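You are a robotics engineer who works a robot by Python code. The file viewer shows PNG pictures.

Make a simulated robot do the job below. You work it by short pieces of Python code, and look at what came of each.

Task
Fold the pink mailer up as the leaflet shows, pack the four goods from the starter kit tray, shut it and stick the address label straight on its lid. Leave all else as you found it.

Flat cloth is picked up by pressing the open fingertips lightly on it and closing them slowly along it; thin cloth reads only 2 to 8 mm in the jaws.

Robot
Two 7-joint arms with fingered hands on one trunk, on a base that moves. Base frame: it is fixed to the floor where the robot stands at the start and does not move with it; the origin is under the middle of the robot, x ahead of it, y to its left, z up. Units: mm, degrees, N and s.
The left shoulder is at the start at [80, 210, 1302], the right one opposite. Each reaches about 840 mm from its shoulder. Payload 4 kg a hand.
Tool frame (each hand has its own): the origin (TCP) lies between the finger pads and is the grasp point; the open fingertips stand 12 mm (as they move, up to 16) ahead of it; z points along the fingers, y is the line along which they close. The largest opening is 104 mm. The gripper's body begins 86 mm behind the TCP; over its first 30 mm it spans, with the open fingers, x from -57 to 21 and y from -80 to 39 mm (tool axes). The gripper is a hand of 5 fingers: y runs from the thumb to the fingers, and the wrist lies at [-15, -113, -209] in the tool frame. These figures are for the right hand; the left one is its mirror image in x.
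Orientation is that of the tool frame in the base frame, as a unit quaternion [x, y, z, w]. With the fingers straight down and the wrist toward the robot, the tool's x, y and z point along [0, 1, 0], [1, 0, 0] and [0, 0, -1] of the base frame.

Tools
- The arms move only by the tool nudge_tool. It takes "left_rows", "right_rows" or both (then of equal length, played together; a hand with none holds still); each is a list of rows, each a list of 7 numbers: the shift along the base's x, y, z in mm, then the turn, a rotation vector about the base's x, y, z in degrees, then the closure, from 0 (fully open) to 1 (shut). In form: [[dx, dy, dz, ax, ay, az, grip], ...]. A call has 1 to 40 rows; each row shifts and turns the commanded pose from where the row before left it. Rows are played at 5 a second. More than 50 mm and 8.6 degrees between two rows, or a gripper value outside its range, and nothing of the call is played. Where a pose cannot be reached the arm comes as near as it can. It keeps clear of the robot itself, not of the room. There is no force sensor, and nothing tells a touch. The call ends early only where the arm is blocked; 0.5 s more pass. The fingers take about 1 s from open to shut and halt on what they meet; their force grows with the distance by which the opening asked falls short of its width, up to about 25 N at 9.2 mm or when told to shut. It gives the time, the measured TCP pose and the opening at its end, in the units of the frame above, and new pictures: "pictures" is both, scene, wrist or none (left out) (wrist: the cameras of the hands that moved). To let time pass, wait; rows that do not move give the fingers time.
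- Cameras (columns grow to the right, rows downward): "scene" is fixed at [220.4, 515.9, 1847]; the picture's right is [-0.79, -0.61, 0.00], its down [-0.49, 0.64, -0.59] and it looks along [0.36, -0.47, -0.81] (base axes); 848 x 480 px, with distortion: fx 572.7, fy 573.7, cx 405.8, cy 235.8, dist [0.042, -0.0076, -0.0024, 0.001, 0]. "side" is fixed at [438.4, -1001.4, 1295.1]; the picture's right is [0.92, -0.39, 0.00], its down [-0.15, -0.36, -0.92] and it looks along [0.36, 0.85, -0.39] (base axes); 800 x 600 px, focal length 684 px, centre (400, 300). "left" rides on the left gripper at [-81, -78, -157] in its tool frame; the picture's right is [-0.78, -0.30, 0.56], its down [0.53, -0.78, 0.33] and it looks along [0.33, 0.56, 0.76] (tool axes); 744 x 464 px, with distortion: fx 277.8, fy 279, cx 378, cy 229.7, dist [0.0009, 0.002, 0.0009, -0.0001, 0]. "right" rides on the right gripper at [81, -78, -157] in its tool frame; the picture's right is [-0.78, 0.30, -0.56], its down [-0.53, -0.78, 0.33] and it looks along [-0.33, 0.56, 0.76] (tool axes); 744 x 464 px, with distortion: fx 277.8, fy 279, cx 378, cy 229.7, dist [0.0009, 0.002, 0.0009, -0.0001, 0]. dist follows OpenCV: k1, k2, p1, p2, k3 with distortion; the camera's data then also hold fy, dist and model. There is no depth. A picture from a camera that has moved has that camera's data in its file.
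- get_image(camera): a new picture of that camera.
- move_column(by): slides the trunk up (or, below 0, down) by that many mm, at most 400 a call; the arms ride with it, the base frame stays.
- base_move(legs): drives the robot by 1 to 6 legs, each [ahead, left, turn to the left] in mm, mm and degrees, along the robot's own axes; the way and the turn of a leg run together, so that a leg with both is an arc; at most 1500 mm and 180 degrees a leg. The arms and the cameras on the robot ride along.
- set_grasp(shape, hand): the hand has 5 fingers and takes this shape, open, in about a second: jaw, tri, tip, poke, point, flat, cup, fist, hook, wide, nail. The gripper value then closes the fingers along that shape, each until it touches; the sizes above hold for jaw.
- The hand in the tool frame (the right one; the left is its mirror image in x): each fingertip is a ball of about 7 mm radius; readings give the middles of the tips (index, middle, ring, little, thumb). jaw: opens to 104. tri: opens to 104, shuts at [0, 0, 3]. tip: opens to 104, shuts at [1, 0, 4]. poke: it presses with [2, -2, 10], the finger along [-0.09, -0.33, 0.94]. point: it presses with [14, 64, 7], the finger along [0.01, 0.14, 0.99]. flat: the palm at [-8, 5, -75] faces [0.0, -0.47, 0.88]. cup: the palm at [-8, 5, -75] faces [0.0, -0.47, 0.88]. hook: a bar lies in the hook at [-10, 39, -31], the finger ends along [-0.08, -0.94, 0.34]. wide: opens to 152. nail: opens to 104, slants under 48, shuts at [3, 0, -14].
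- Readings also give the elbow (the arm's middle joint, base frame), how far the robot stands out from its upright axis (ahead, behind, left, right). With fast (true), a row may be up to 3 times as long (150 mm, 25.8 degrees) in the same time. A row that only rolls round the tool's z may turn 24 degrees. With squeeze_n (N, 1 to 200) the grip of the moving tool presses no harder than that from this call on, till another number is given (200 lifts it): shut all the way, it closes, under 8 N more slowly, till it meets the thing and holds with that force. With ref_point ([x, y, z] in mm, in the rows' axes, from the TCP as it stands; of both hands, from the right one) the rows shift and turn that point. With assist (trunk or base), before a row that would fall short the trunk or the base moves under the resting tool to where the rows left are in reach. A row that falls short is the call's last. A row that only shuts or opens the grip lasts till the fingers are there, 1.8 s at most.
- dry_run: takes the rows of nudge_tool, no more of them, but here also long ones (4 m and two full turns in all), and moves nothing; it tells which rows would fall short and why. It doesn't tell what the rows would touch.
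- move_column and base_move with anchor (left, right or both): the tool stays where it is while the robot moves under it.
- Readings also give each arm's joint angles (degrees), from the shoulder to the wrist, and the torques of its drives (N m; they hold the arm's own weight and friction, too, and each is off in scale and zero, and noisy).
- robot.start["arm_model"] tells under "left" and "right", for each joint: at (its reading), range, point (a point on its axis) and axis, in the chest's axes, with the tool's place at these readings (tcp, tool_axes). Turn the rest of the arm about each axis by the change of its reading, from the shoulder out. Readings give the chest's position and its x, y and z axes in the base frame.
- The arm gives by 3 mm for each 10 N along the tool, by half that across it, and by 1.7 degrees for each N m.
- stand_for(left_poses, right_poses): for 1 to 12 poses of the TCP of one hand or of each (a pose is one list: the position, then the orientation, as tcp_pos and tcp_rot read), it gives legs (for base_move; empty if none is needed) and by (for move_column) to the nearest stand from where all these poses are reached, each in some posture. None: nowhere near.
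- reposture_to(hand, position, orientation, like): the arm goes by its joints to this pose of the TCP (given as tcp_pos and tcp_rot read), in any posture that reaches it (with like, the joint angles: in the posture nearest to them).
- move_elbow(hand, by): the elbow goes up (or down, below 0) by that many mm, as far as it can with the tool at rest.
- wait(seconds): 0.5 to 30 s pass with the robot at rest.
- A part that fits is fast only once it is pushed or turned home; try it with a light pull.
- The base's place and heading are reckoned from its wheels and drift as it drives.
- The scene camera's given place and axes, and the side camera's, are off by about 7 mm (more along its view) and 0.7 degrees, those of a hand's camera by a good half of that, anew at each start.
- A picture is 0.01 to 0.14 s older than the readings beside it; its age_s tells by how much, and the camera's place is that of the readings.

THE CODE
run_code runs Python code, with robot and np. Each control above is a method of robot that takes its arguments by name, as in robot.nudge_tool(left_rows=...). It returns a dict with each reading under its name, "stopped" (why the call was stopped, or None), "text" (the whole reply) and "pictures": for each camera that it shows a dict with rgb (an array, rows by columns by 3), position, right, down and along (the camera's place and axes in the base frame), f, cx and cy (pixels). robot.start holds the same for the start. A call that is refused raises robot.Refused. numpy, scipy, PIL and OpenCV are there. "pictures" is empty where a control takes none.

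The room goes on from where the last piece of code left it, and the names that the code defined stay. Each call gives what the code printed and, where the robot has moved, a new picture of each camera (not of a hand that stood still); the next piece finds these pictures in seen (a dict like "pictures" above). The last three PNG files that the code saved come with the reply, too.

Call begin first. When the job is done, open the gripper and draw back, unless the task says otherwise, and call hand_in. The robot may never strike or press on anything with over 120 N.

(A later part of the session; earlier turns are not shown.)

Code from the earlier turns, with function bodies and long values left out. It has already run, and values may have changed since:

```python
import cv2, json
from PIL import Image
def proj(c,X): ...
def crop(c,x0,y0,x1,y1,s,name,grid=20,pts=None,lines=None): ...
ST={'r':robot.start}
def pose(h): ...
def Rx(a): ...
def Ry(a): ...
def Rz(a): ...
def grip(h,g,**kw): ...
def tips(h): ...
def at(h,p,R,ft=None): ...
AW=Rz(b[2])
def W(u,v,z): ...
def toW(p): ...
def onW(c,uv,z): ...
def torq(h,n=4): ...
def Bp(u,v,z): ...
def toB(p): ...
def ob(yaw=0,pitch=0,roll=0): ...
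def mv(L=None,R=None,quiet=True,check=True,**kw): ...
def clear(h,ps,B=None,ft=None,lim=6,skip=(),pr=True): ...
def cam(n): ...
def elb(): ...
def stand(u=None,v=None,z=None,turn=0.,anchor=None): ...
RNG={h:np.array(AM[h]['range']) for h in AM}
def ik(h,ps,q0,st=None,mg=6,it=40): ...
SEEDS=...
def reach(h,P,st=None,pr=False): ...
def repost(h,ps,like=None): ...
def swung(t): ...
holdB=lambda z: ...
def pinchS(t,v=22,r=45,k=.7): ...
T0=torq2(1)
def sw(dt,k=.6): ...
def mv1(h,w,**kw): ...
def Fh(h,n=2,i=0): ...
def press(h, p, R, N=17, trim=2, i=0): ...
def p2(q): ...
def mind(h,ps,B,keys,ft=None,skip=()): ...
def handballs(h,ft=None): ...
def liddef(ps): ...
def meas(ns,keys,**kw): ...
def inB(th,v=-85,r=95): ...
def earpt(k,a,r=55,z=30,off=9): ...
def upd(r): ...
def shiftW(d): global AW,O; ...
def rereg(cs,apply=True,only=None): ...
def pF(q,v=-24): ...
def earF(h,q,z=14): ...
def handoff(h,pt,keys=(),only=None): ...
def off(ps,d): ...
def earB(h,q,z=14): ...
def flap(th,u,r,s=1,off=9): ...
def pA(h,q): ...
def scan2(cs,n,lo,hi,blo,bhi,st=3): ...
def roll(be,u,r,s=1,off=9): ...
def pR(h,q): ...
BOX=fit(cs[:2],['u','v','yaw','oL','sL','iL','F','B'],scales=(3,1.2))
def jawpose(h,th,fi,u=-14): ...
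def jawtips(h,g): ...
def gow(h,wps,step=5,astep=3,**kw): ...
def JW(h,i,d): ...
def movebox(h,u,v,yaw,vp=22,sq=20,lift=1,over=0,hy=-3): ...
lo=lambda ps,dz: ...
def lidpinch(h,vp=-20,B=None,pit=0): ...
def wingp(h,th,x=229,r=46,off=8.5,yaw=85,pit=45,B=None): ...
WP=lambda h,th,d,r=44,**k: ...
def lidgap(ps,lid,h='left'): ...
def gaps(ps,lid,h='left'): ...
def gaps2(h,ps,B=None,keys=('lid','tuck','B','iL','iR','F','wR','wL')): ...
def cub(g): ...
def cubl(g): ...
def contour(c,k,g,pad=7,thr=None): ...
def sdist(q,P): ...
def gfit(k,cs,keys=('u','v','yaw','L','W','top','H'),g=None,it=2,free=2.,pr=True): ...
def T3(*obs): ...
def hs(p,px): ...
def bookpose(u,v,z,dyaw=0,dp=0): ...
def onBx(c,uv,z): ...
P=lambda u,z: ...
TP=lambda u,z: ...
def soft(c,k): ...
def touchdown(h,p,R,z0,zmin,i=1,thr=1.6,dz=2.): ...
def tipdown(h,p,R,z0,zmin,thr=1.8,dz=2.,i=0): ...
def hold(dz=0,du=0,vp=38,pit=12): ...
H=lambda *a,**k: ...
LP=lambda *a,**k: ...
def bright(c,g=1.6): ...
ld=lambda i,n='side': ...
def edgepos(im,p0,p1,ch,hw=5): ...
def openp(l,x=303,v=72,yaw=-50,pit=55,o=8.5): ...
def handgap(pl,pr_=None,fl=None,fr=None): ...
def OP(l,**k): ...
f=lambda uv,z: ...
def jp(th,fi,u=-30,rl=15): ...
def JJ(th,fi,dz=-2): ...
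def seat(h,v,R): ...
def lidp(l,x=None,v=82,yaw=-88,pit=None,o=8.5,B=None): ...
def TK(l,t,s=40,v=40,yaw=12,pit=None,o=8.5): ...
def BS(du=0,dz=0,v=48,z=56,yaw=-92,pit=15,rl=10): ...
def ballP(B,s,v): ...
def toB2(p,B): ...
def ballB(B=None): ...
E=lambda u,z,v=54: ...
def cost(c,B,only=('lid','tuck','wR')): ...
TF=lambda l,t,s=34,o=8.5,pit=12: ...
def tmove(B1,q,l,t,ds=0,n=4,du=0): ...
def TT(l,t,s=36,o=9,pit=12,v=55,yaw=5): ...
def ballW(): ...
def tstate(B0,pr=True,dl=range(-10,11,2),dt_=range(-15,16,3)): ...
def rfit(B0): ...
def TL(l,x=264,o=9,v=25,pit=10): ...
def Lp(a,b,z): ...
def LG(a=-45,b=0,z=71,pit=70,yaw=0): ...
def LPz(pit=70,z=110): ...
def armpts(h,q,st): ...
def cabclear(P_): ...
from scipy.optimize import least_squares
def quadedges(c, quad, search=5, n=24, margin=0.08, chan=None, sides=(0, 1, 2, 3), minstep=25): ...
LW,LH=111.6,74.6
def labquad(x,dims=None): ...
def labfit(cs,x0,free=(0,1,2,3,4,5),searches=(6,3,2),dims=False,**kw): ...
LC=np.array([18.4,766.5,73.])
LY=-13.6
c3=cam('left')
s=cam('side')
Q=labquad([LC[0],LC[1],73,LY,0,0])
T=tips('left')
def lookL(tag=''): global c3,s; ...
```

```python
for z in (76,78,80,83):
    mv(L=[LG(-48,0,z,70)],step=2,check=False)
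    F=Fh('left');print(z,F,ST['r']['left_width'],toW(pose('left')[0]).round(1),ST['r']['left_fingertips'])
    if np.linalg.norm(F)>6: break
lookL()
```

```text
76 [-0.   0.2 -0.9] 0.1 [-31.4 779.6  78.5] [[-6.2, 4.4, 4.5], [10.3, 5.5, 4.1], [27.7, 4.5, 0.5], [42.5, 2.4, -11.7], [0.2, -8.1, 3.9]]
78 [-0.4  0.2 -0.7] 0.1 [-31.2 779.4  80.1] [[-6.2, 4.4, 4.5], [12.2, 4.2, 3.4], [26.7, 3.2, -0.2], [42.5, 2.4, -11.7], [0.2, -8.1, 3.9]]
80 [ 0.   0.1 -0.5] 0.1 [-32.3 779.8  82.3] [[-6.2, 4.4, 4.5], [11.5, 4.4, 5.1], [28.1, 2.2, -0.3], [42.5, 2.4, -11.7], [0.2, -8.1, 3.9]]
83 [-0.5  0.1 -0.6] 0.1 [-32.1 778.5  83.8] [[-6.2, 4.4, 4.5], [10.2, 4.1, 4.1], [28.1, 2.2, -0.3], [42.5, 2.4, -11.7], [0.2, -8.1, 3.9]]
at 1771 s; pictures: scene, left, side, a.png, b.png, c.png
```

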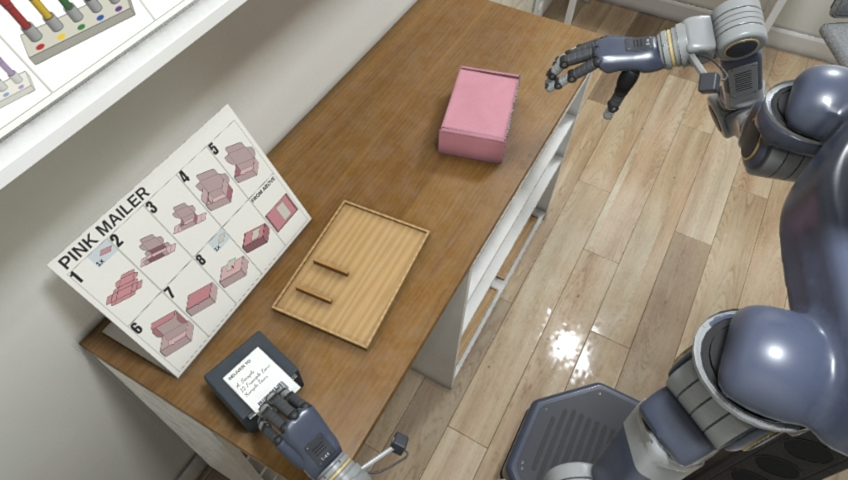

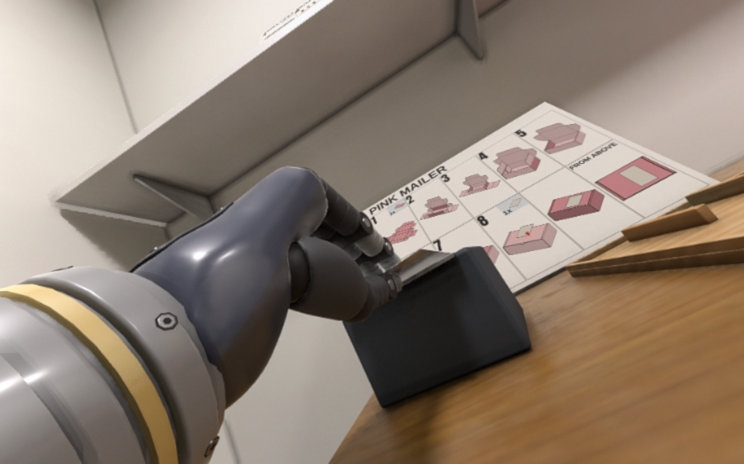

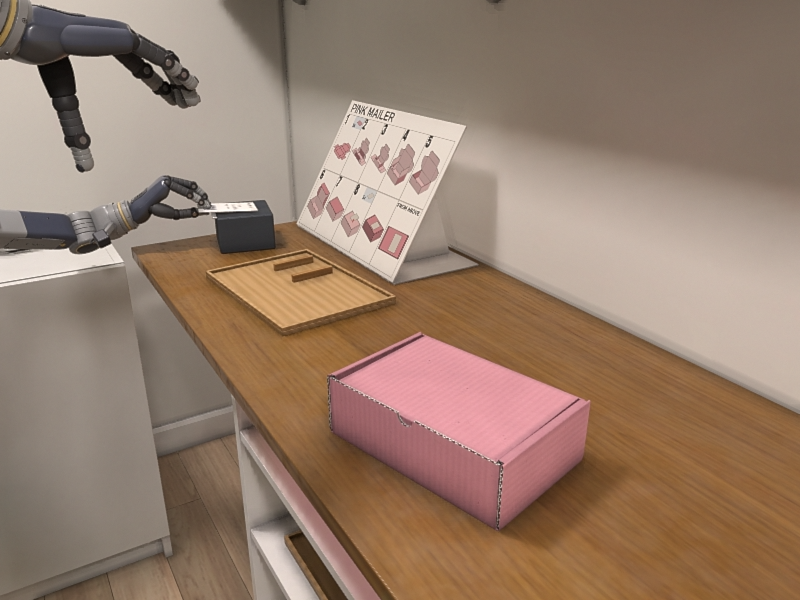

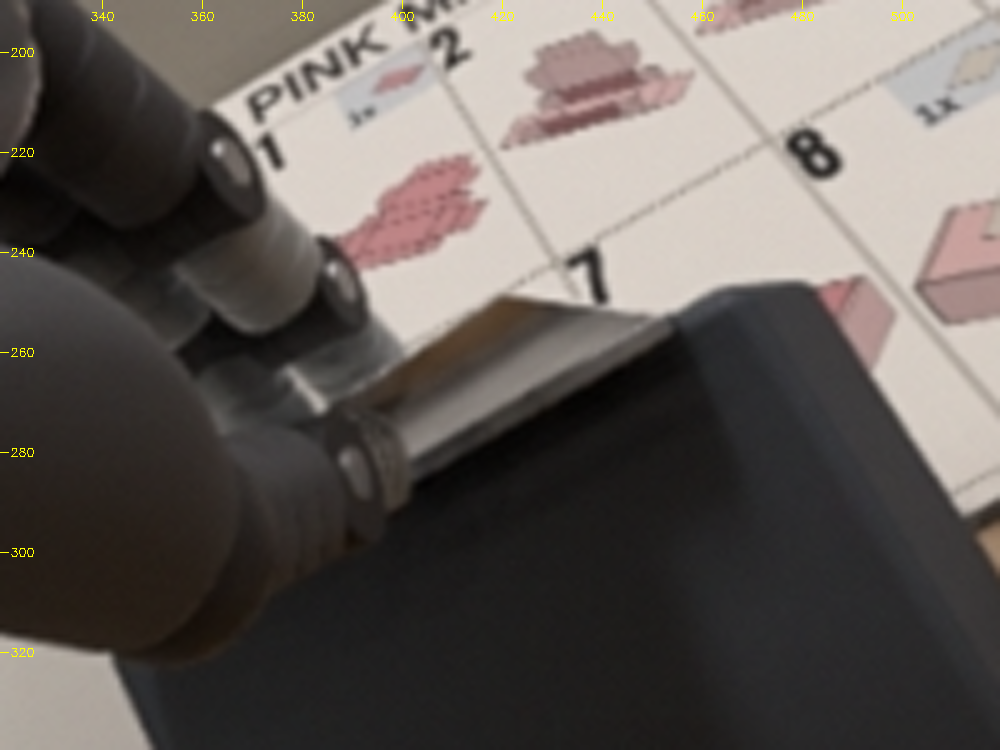

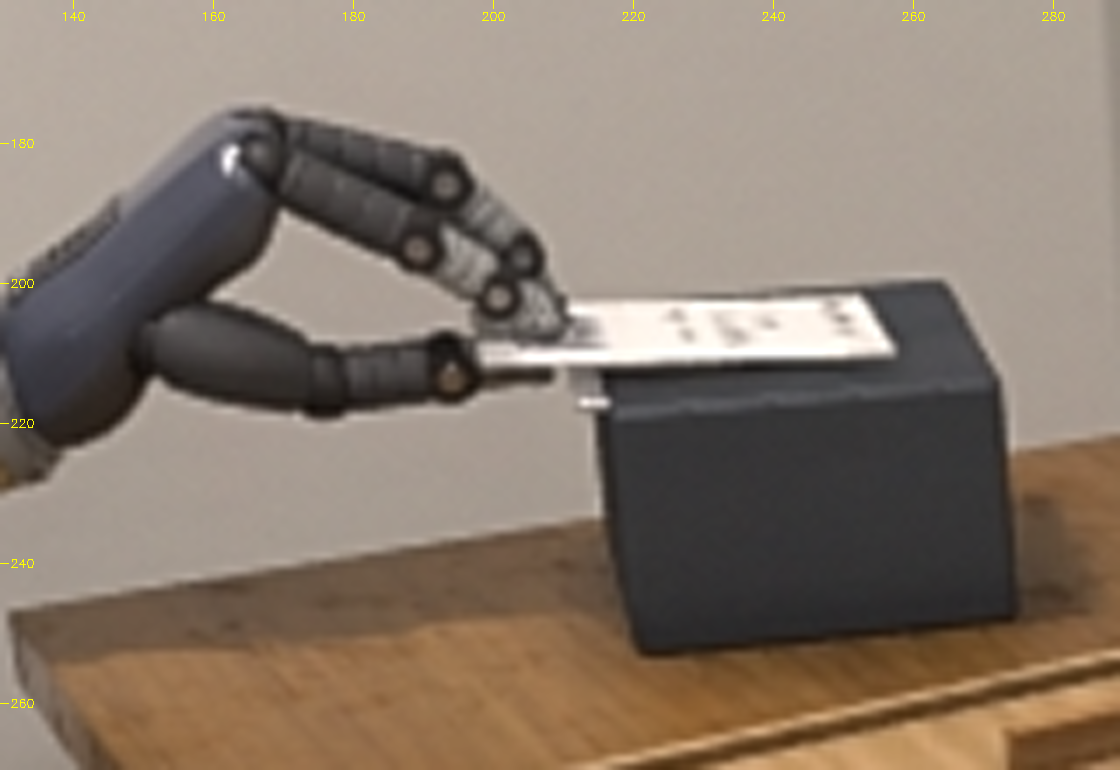

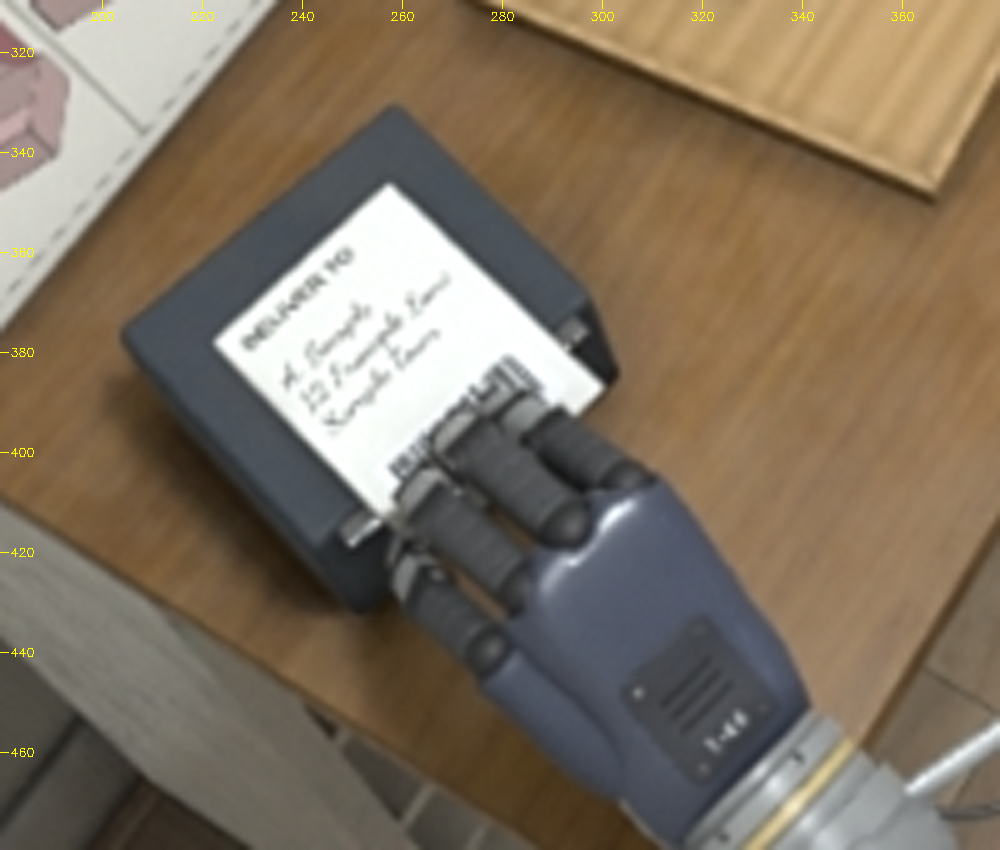

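```python
for z in (90,100):
    mv(L=[LG(-48,0,z,70)],step=2,check=False)
    F=Fh('left');print(z,F,ST['r']['left_width'],toW(pose('left')[0]).round(1),ST['r']['left_fingertips'])
lookL()
```

```text
90 [-0.   0.2 -0.4] 0.1 [-30.4 779.4  92.5] [[-6.2, 4.4, 4.5], [10.2, 4.1, 4.1], [28.1, 2.2, -0.3], [42.5, 2.4, -11.7], [-0.6, -6.7, 2.5]]
100 [ 0.   0.3 -0.2] 0.1 [-30.8 778.2 103.4] [[-6.2, 4.4, 4.5], [10.2, 4.1, 4.1], [28.1, 2.2, -0.3], [42.5, 2.4, -11.7], [-0.6, -6.7, 2.5]]
at 1775 s; pictures: scene, left, side, a.png, b.png, c.png
```

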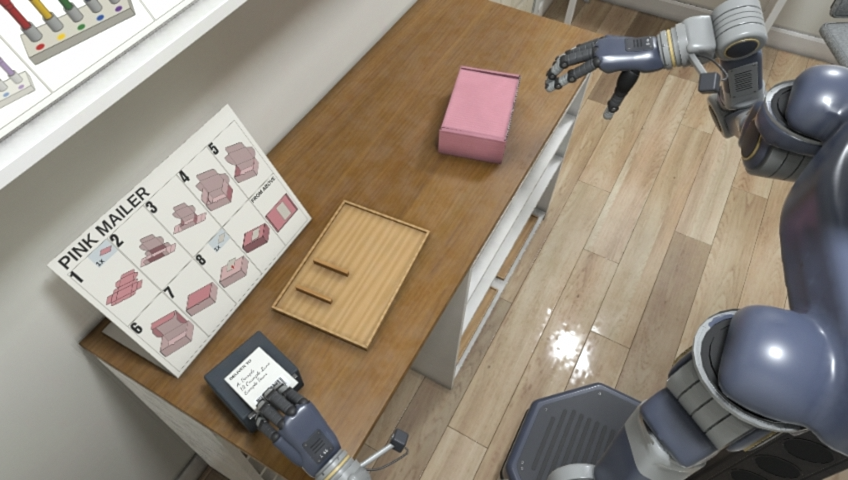

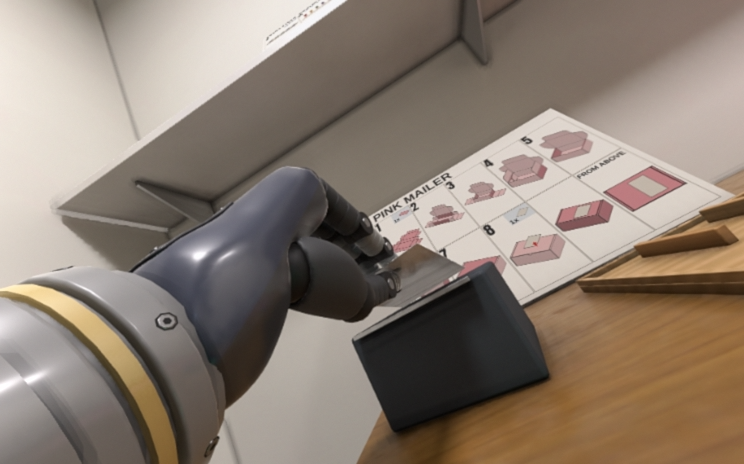

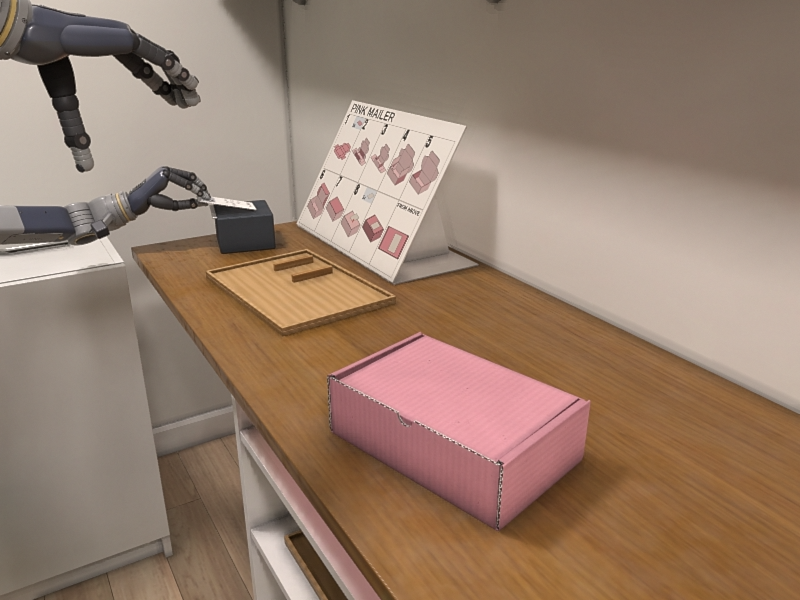

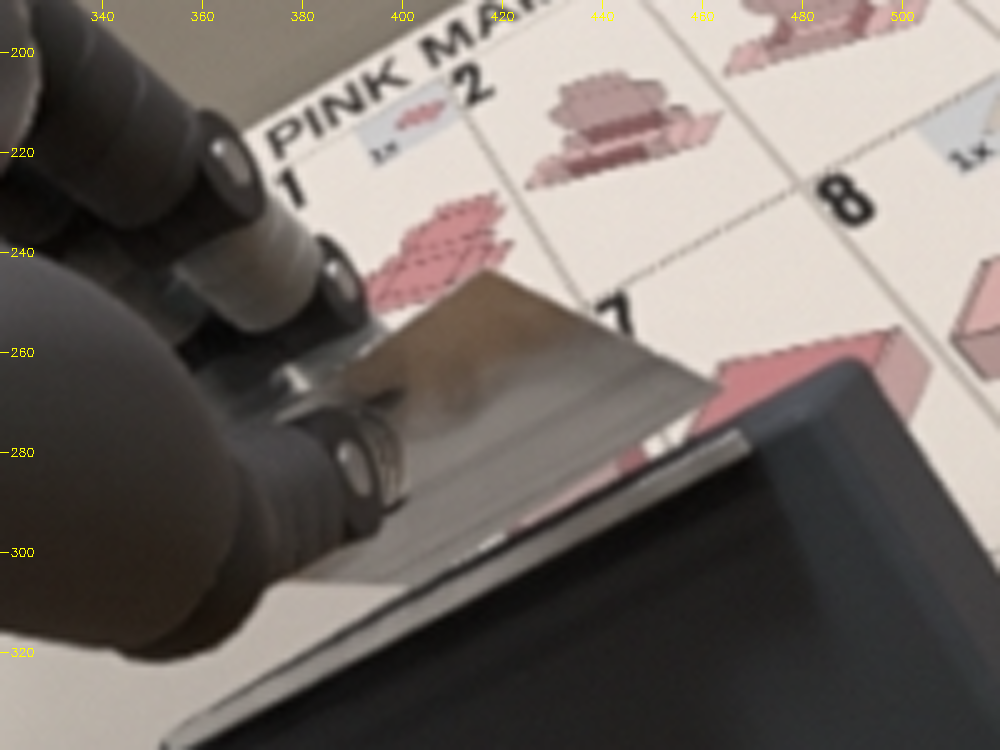

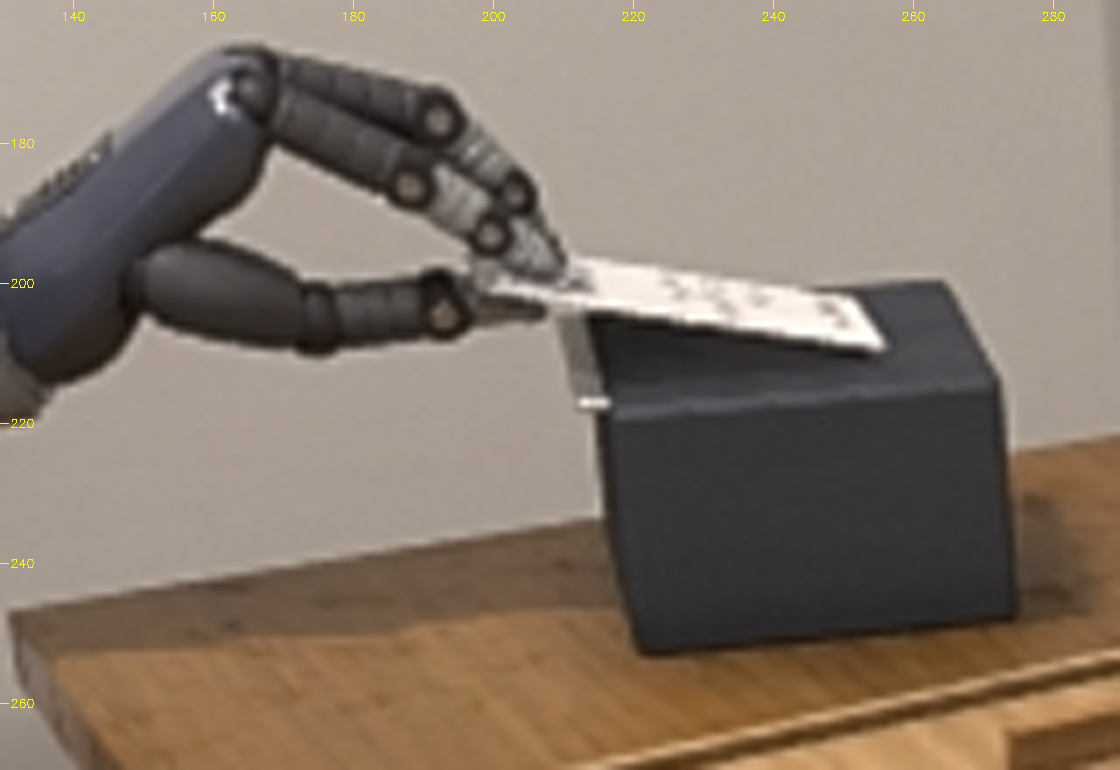

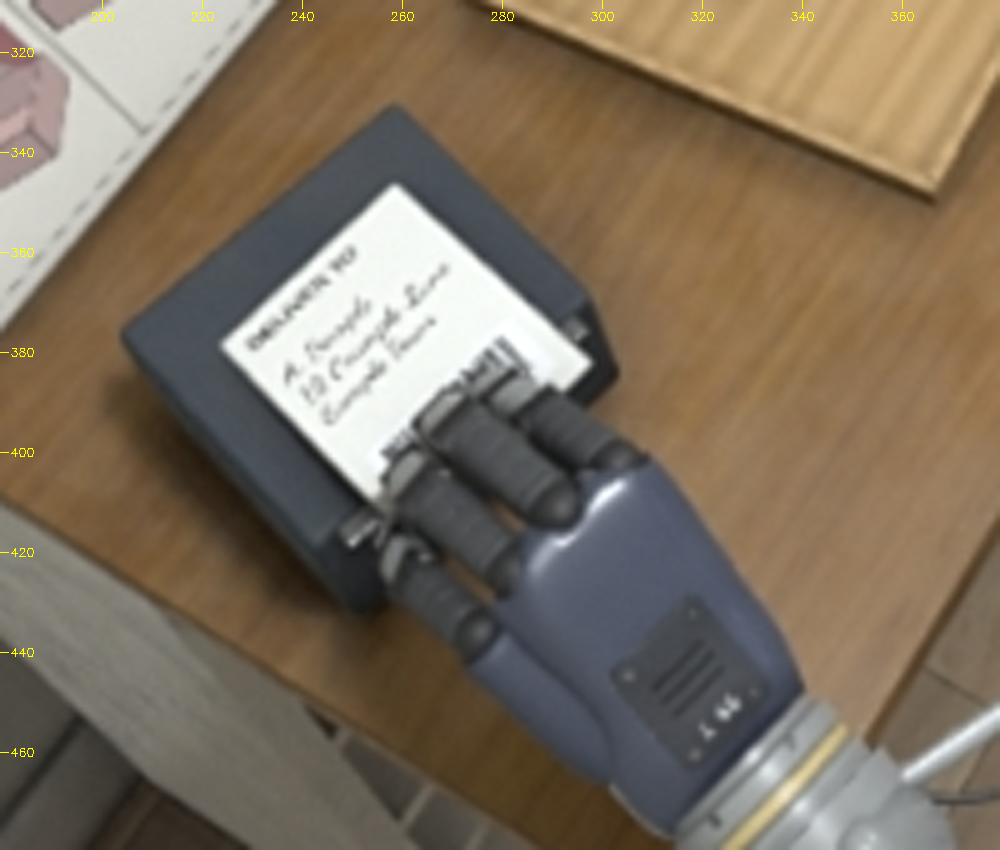

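```python
for z in (112,130,160):
    mv(L=[LG(-48,0,z,70)],step=4,check=False)
    print(z,ST['r']['left_width'],toW(pose('left')[0]).round(1),ST['r']['left_fingertips'])
c3=cam('left');s=cam('side');sc=cam('scene')
a=crop(c3,320,190,520,340,5,'a.png')
b=crop(s,120,120,290,240,7,'b.png')
_=crop(sc,170,290,370,460,5,'c.png')
```

```text
112 0.1 [-31.4 779.8 113.9] [[-6.2, 4.4, 4.5], [10.2, 4.1, 4.1], [28.0, 2.4, 0.1], [42.5, 2.4, -11.7], [0.0, -6.9, 2.2]]
130 0.1 [-30.2 778.8 132. ] [[-5.1, 5.0, 4.2], [10.2, 4.1, 4.1], [28.0, 2.4, 0.1], [42.5, 2.4, -11.7], [0.7, -6.2, 2.3]]
160 0.1 [-31.  780.5 161.2] [[-5.1, 5.0, 4.2], [10.2, 4.1, 4.1], [28.0, 2.4, 0.1], [42.5, 2.4, -11.7], [0.7, -6.2, 2.3]]
at 1780 s; pictures: scene, left, side, a.png, b.png, c.png
```

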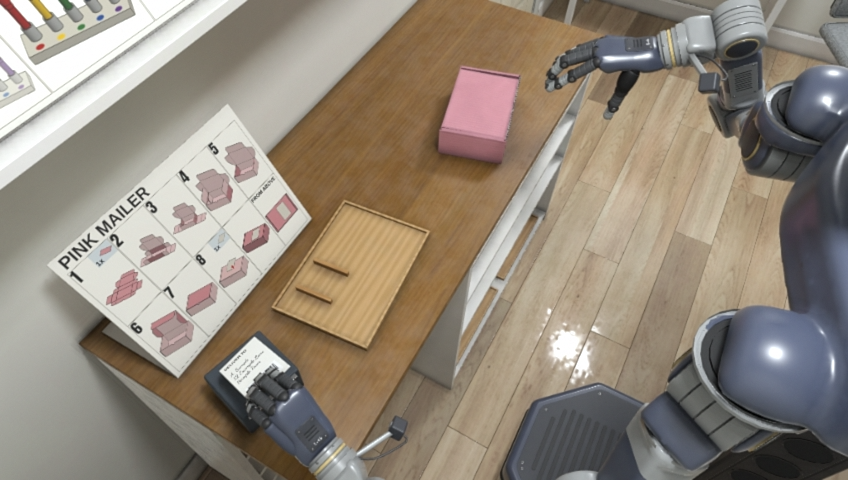

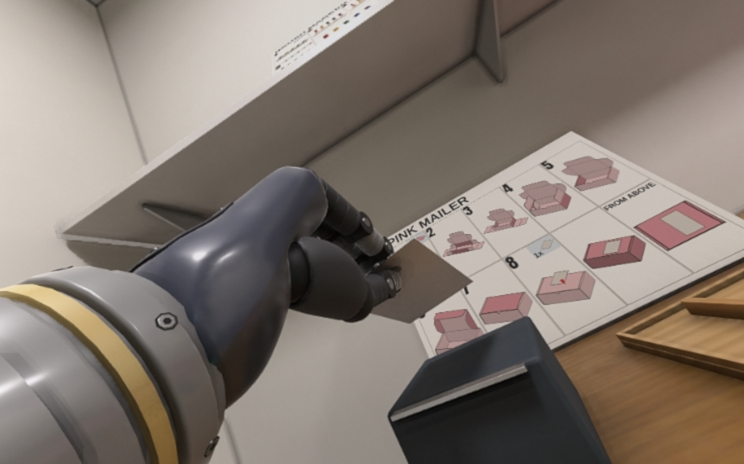

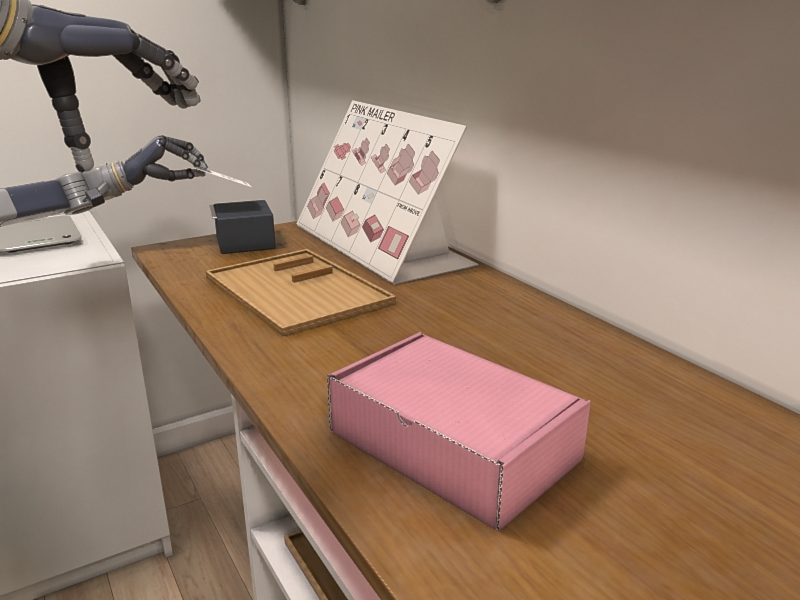

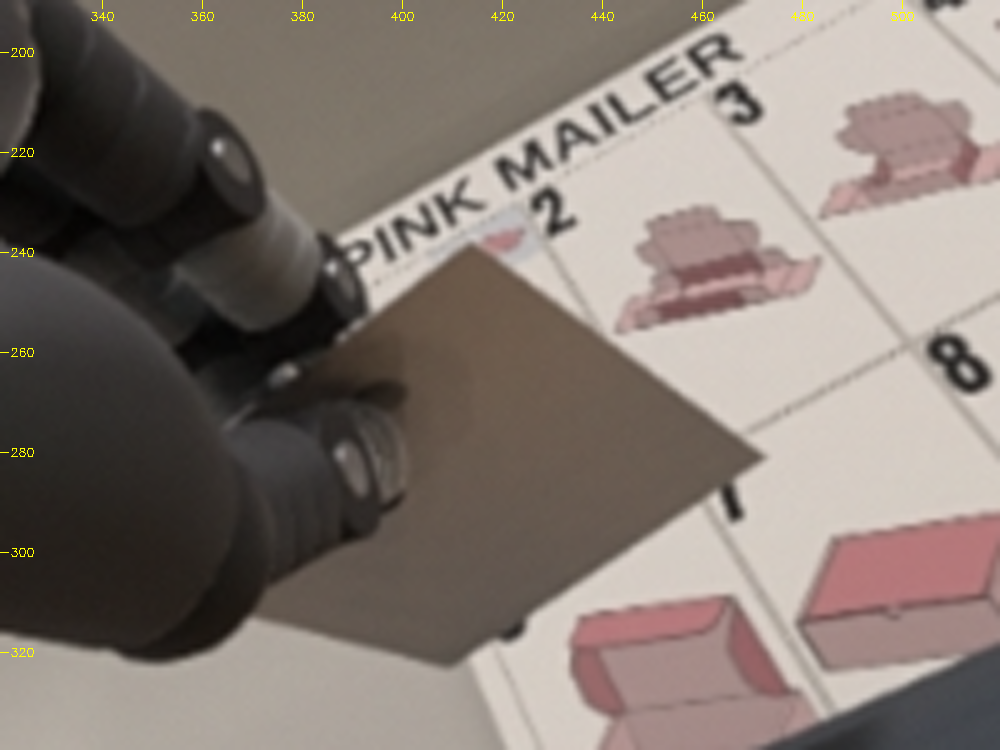

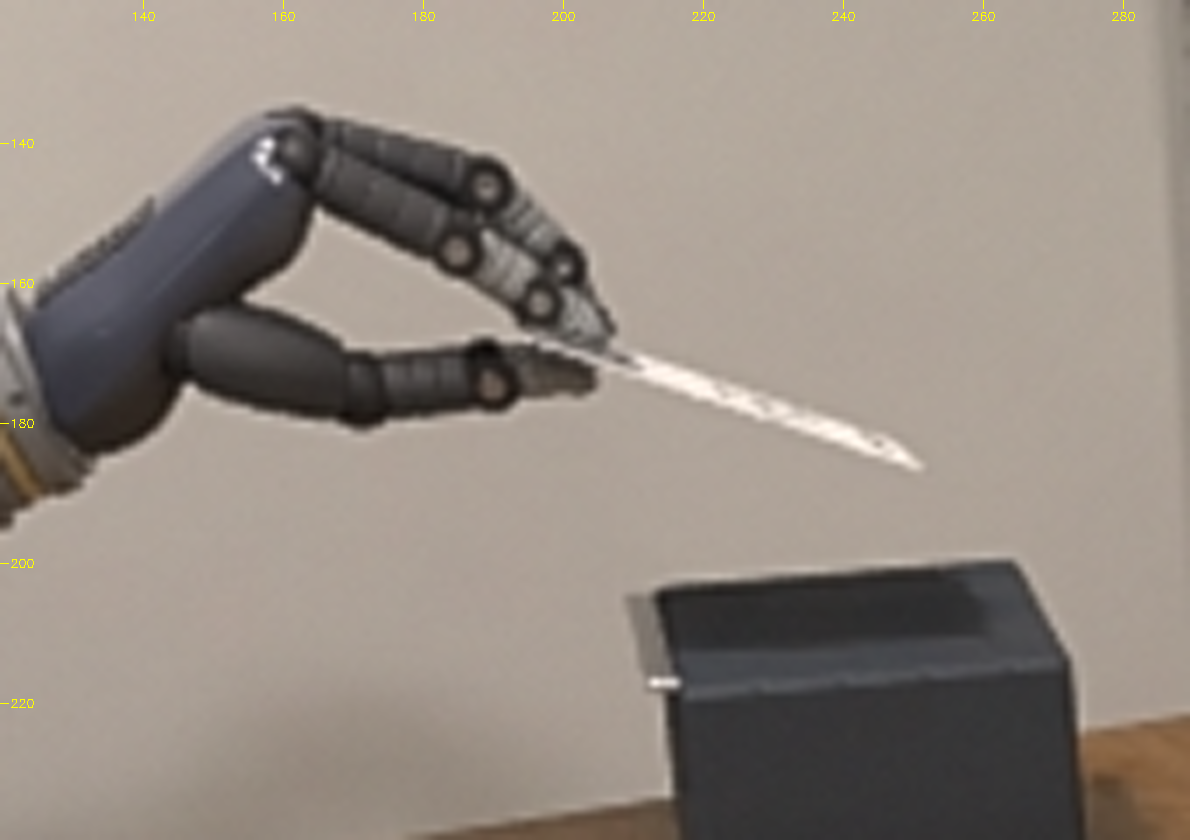

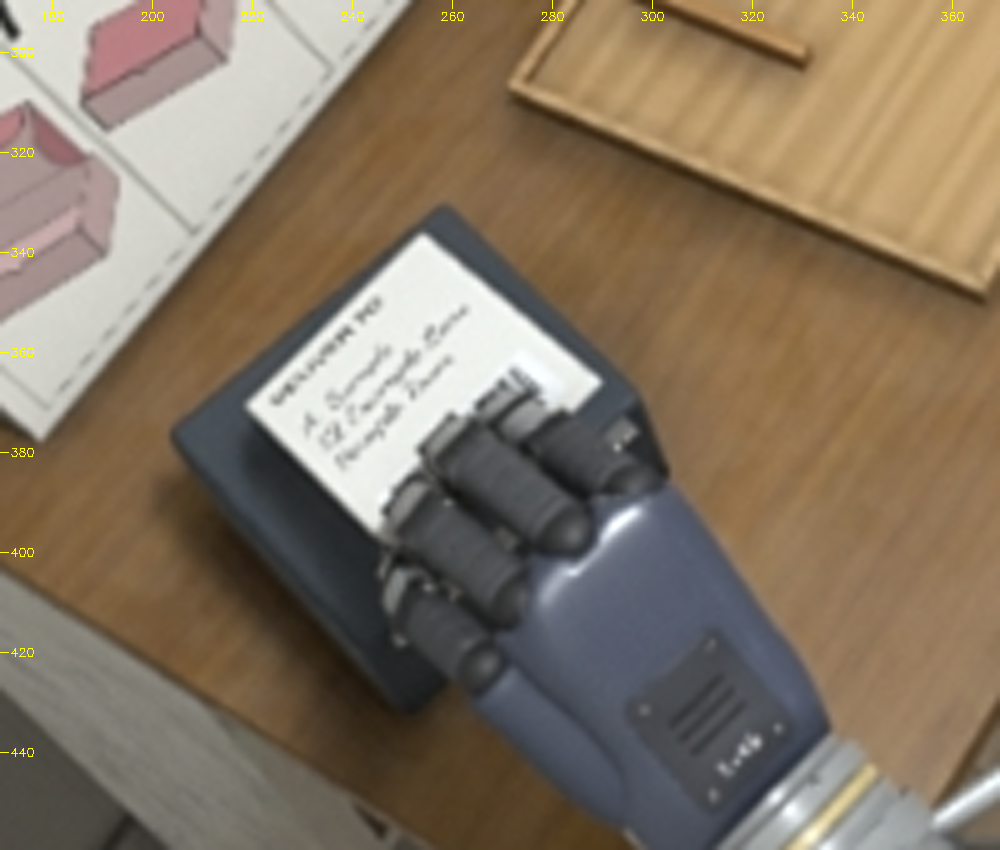

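```python
def labpnp(obs,x0):
    # obs: list of (cam, corner index, uv)
    def f(x):
        Q=labquad(x);return np.concatenate([proj(c,Q[k][None])[0]-np.array(uv) for c,k,uv in obs])
    o=least_squares(f,x0);print('pnp',o.x.round(1),'res',o.fun.round(1));return o.x
x=labpnp([(c3,2,(413.7,238.2)),(c3,1,(472.8,280.8)),(c3,0,(409.2,323.2))],[12,768,140,-13.6,27,-5])
x2=labpnp([(c3,2,(413.7,238.2)),(c3,1,(472.8,280.8)),(c3,0,(409.2,323.2)),(sc,0,(218.7,370.7)),(sc,1,(253.8,335.9)),(sc,2,(290,366))],x)
def intool(x,h='left'):
    p,R=pose(h);return (R.T@(W(*x[:3])-p),R.T@AW@Rz(x[3])@Ry(x[4])@Rx(x[5]))
LT=intool(x);print(LT)
crop(c3,310,200,510,350,5,'a.png',pts=labquad(x))
# leaflet panel, rectified
pts=np.float32([[591,206],[649,168],[744,222],[680,262]])
crop(c3,560,160,744,290,7,'b.png');
```

```text
pnp [ 18.3 767.6 146.  -14.1  22.9  -6.3] res [ 0. -0. -0.  0. -0.  0.]
pnp [ 12.8 767.5 145.6 -14.2  22.4  -6.3] res [-0.3 -0.1  0.8 -0.3 -0.4  0.6 -1.  -0.1 -0.2 -0.5  0.9 -0. ]
(array([-0.8,  2.9, 53.1]), array([[-0. ,  1. ,  0.1],
       [-0.1, -0.1,  1. ],
       [ 1. , -0. ,  0.1]]))
at 1780 s; pictures: a.png, b.png
```

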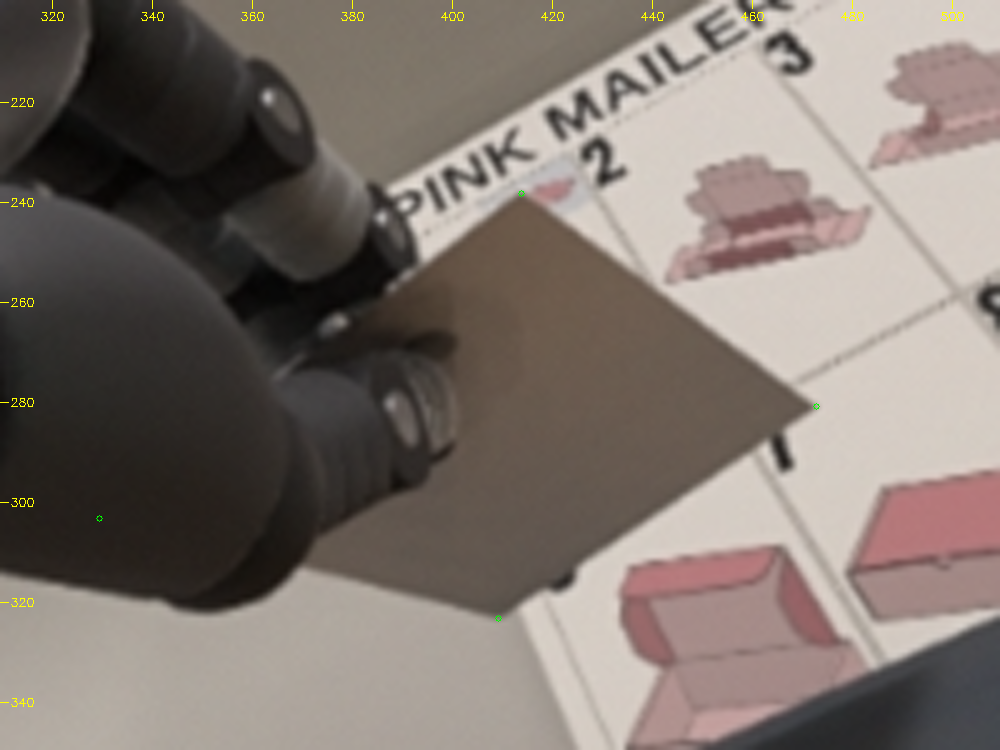

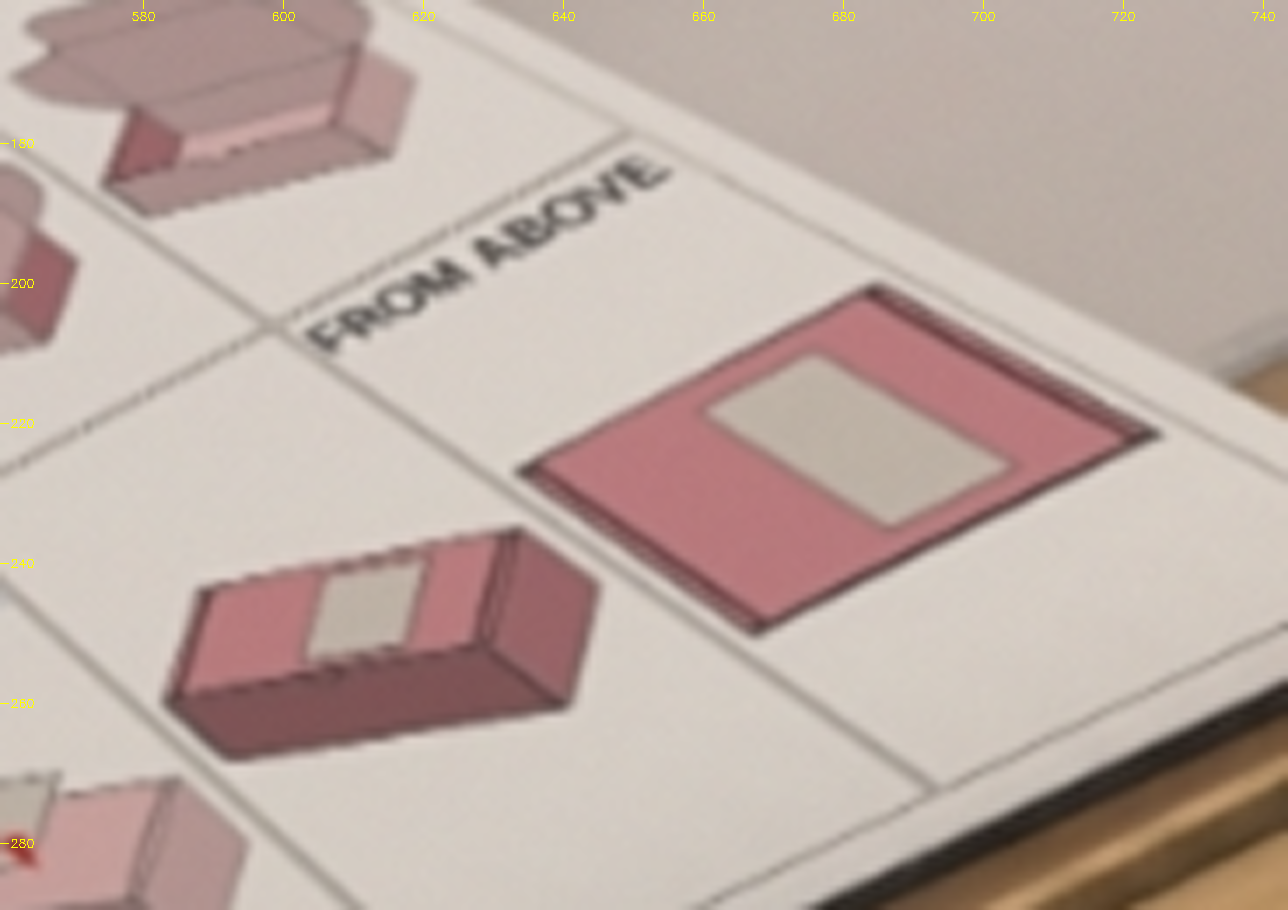

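```python
H=cv2.getPerspectiveTransform(np.float32([(633,226.8),(684.3,199.8),(725.8,221.3),(667.3,250.7)]),np.float32([(72.5,113.5),(72.5,-113.5),(-72.5,-113.5),(-72.5,113.5)]))
print(cv2.perspectiveTransform(np.float32([[(659.7,218.2),(675.5,209.6),(705,225.8),(686.5,235.5)]]),H))
sc=cam('scene')
def rect(c,src,name,w=1500,h=1060,box=None):
    H=cv2.getPerspectiveTransform(np.float32(src),np.float32([(0,0),(w,0),(w,h),(0,h)]))
    im=cv2.warpPerspective(c['rgb'],H,(w,h),flags=cv2.INTER_CUBIC)
    return im
im=rect(sc,[(47.5,264.5),(228,104),(311.5,218.5),(178.5,377)],'',2400,1700)
Image.fromarray(im[850:1650,900:2400]).save('a.png')
Hh=cv2.getPerspectiveTransform(np.float32([(633,226.8),(684.3,199.8),(725.8,221.3),(667.3,250.7)]),np.float32([(1100,250),(1100+340,250),(1440,250+218),(1100,468)]))
Image.fromarray(cv2.warpPerspective(c3['rgb'],Hh,(1500,650),flags=cv2.INTER_CUBIC)).save('b.png')
```

```text
[[[ 52.1  14.9]
  [ 53.3 -54.8]
  [-53.8 -56. ]
  [-54.9  17.9]]]
at 1780 s; pictures: a.png, b.png
```

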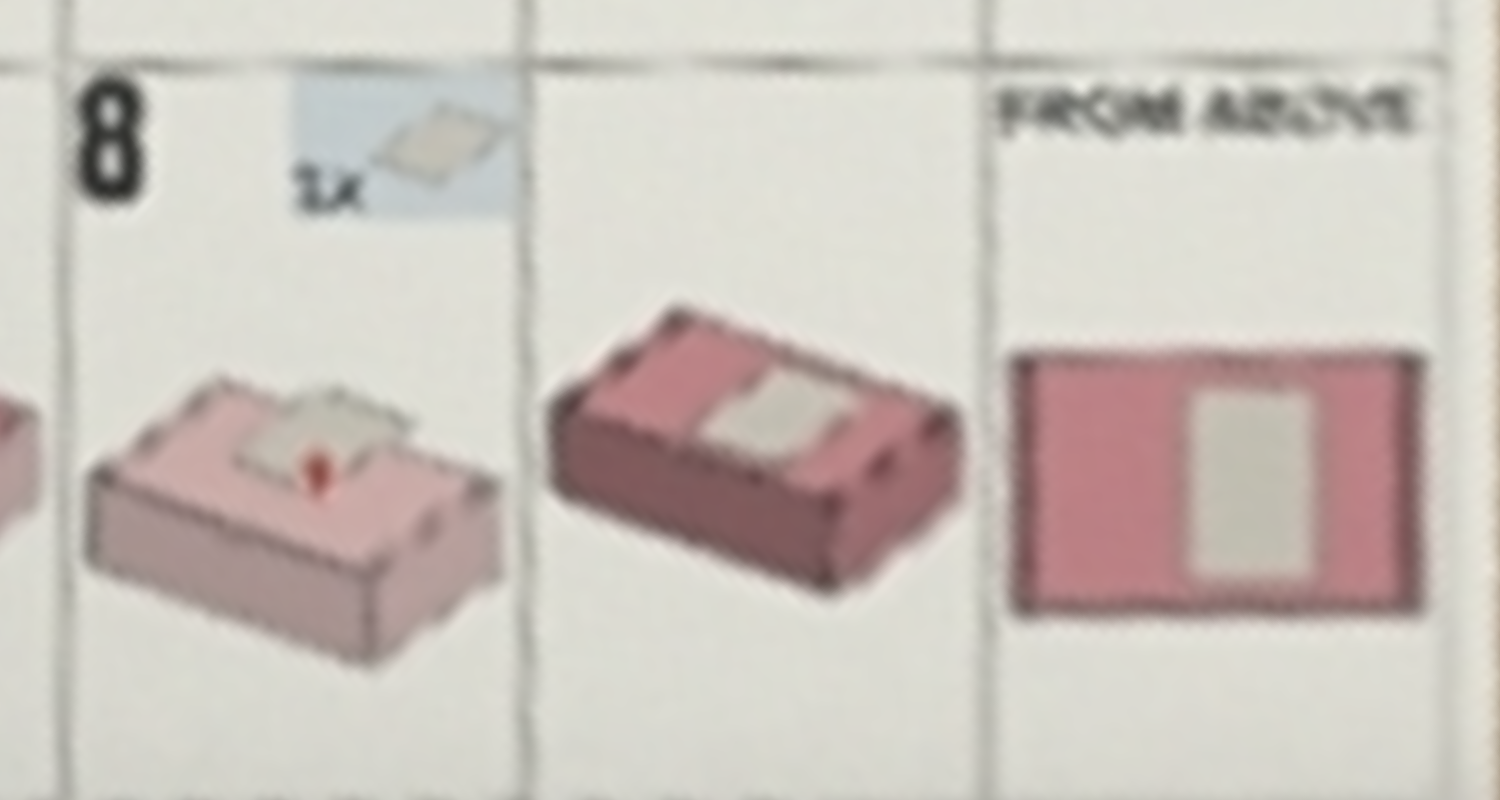

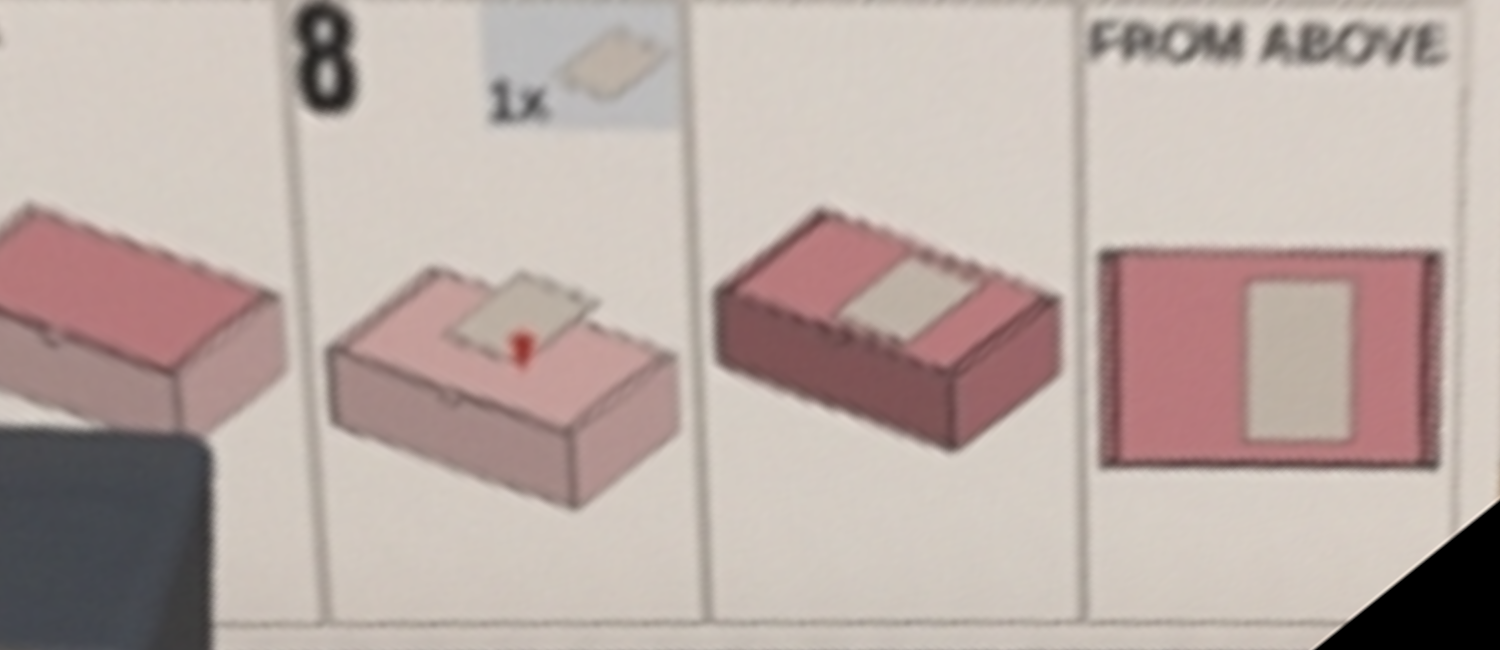

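```python
for uv in [(770,127),(815,177),(805,97),(737,85)]: print('chair',onW(sc,uv,-840.5+20).round())
print(ST['r']['stands out'],ST['r']['trunk travel left (down, up)'])
def lidz(u): return 71.5+u*0.035
LTGT=np.array([-0.5,-19.5])
def labpose(tilt,dz=0.,du=0.,dv=0.,dyaw=0.,roll=0.):
    # label frame (centre, R) with its far edge at the target, dz above the lid
    R=AW@Rz(BOX['yaw']+dyaw)@Ry(tilt)@Rx(roll);uf=LTGT[0]+LW/2+du
    far=Bp(uf,LTGT[1]+dv,lidz(uf)+dz);return far-R@np.array([LW/2,0,0]),R
def handfor(lp):
    Rh=lp[1]@LT[1].T;return lp[0]-Rh@LT[0],Rh
PL=handfor(labpose(22,0));print(toB(PL[0]).round(1));clear('left',PL,lim=30)
PK=(2,-2,3.5)
qL=ST['r']['left_joint angles']
def marg(h,q): return min(np.min(q-RNG[h][:,0]),np.min(RNG[h][:,1]-q))
for st in [(-600,-250,400,0),(-640,-300,400,0),(-600,-300,400,15),(-620,-250,400,20),(-580,-220,420,25),(-600,-350,400,15),(-560,-300,420,25),(-640,-200,400,15)]:
    q,e,el=ik('left',PL,qL,st);s_='%s L e%.0f %s el%s'%(st,e,q.round(),el.round())
    print(s_)
    for yw,pt in ((30,15),(55,15)):
        PR=at('right',Bp(44,-19.5,82),ob(yw,pt),PK)
        best=min(((lambda r:(r[1],r[0],r[2]))(ik('right',PR,s0,st)) for s0 in SEEDS),key=lambda r:round(r[0]))
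        print('     R',yw,pt,'e%.0f'%best[0],best[1].round(),best[2].round())
```

```text
chair [ -835. -1457.  -820.]
chair [-1040. -1236.  -820.]
chair [ -938. -1732.  -820.]
chair [ -656. -1679.  -820.]
[644.0, 270.0, 517.0, 541.0] [-611.0, 229.0]
[-47.6 -18.3 108.8]
left F/thumbM:12 lid/thumbM:17 tuck/thumbM:18
(-600, -250, 400, 0) L e0 [  89.  -36.  -57.   87.  127.  -42. -166.] el[-539. -226.  165.]
     R 30 15 e0 [-15.  67. -66.  37.  51. -33.   8.] [-252. -407.  274.]
     R 55 15 e5 [-19.  71. -58.  18.  96. -42. -56.] [-249. -386.  293.]
(-640, -300, 400, 0) L e28 [  85.   -7.  -72.   84.  158.  -25. -166.] el[-581. -129.  103.]
     R 30 15 e24 [-27.  71. -62.  18.  58. -25.  -1.] [-300. -399.  295.]
     R 55 15 e49 [-22.  71. -60.  18.  94. -32. -52.] [-293. -419.  294.]
(-600, -300, 400, 15) L e0 [  93.  -28.  -78.   78.  132.  -36. -166.] el[-551. -219.  136.]
     R 30 15 e0 [  1.  62. -66.  50.  36. -39.  23.] [-209. -435.  254.]
     R 55 15 e0 [ -0.  66. -62.  35.  84. -40. -39.] [-201. -429.  272.]
(-620, -250, 400, 20) L e119 [ 101.  -11. -130.   77.  158.  -21. -166.] el[-610.  -67.  102.]
     R 30 15 e0 [ 17.  58. -67.  61.  38. -41.  18.] [-220. -427.  236.]
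     R 55 15 e0 [ 17.  63. -64.  46.  83. -43. -39.] [-208. -423.  256.]
(-580, -220, 420, 25) L e60 [  95.  -11. -114.   75.  158.  -25. -166.] el[-587.  -48.  124.]
     R 30 15 e0 [ 35.  48. -71.  79.  28. -46.  21.] [-206. -433.  214.]
     R 55 15 e0 [ 36.  54. -71.  67.  73. -43. -29.] [-185. -441.  241.]
(-600, -350, 400, 15) L e0 [  99.  -16.  -90.   78.  145.  -31. -166.] el[-561. -209.  111.]
     R 30 15 e0 [-11.  67. -64.  36.  38. -35.  23.] [-214. -432.  273.]
     R 55 15 e0 [-13.  71. -58.  18.  89. -38. -46.] [-211. -418.  293.]
(-560, -300, 420, 25) L e0 [  85.  -29.  -76.   74.  129.  -41. -166.] el[-541. -225.  161.]
     R 30 15 e0 [ 19.  51. -69.  70.  22. -47.  33.] [-167. -452.  227.]
     R 55 15 e0 [ 23.  57. -70.  61.  66. -39. -19.] [-150. -465.  250.]
(-640, -200, 400, 15) L e148 [ 101.  -12. -126.   78.  158.  -19. -166.] el[-609.  -28.  104.]
     R 30 15 e0 [ 16.  60. -67.  56.  47. -39.   7.] [-252. -406.  244.]
     R 55 15 e0 [ 13.  65. -62.  38.  91. -46. -50.] [-239. -390.  266.]
at 1780 s; pictures: none, as the robot has not moved
```

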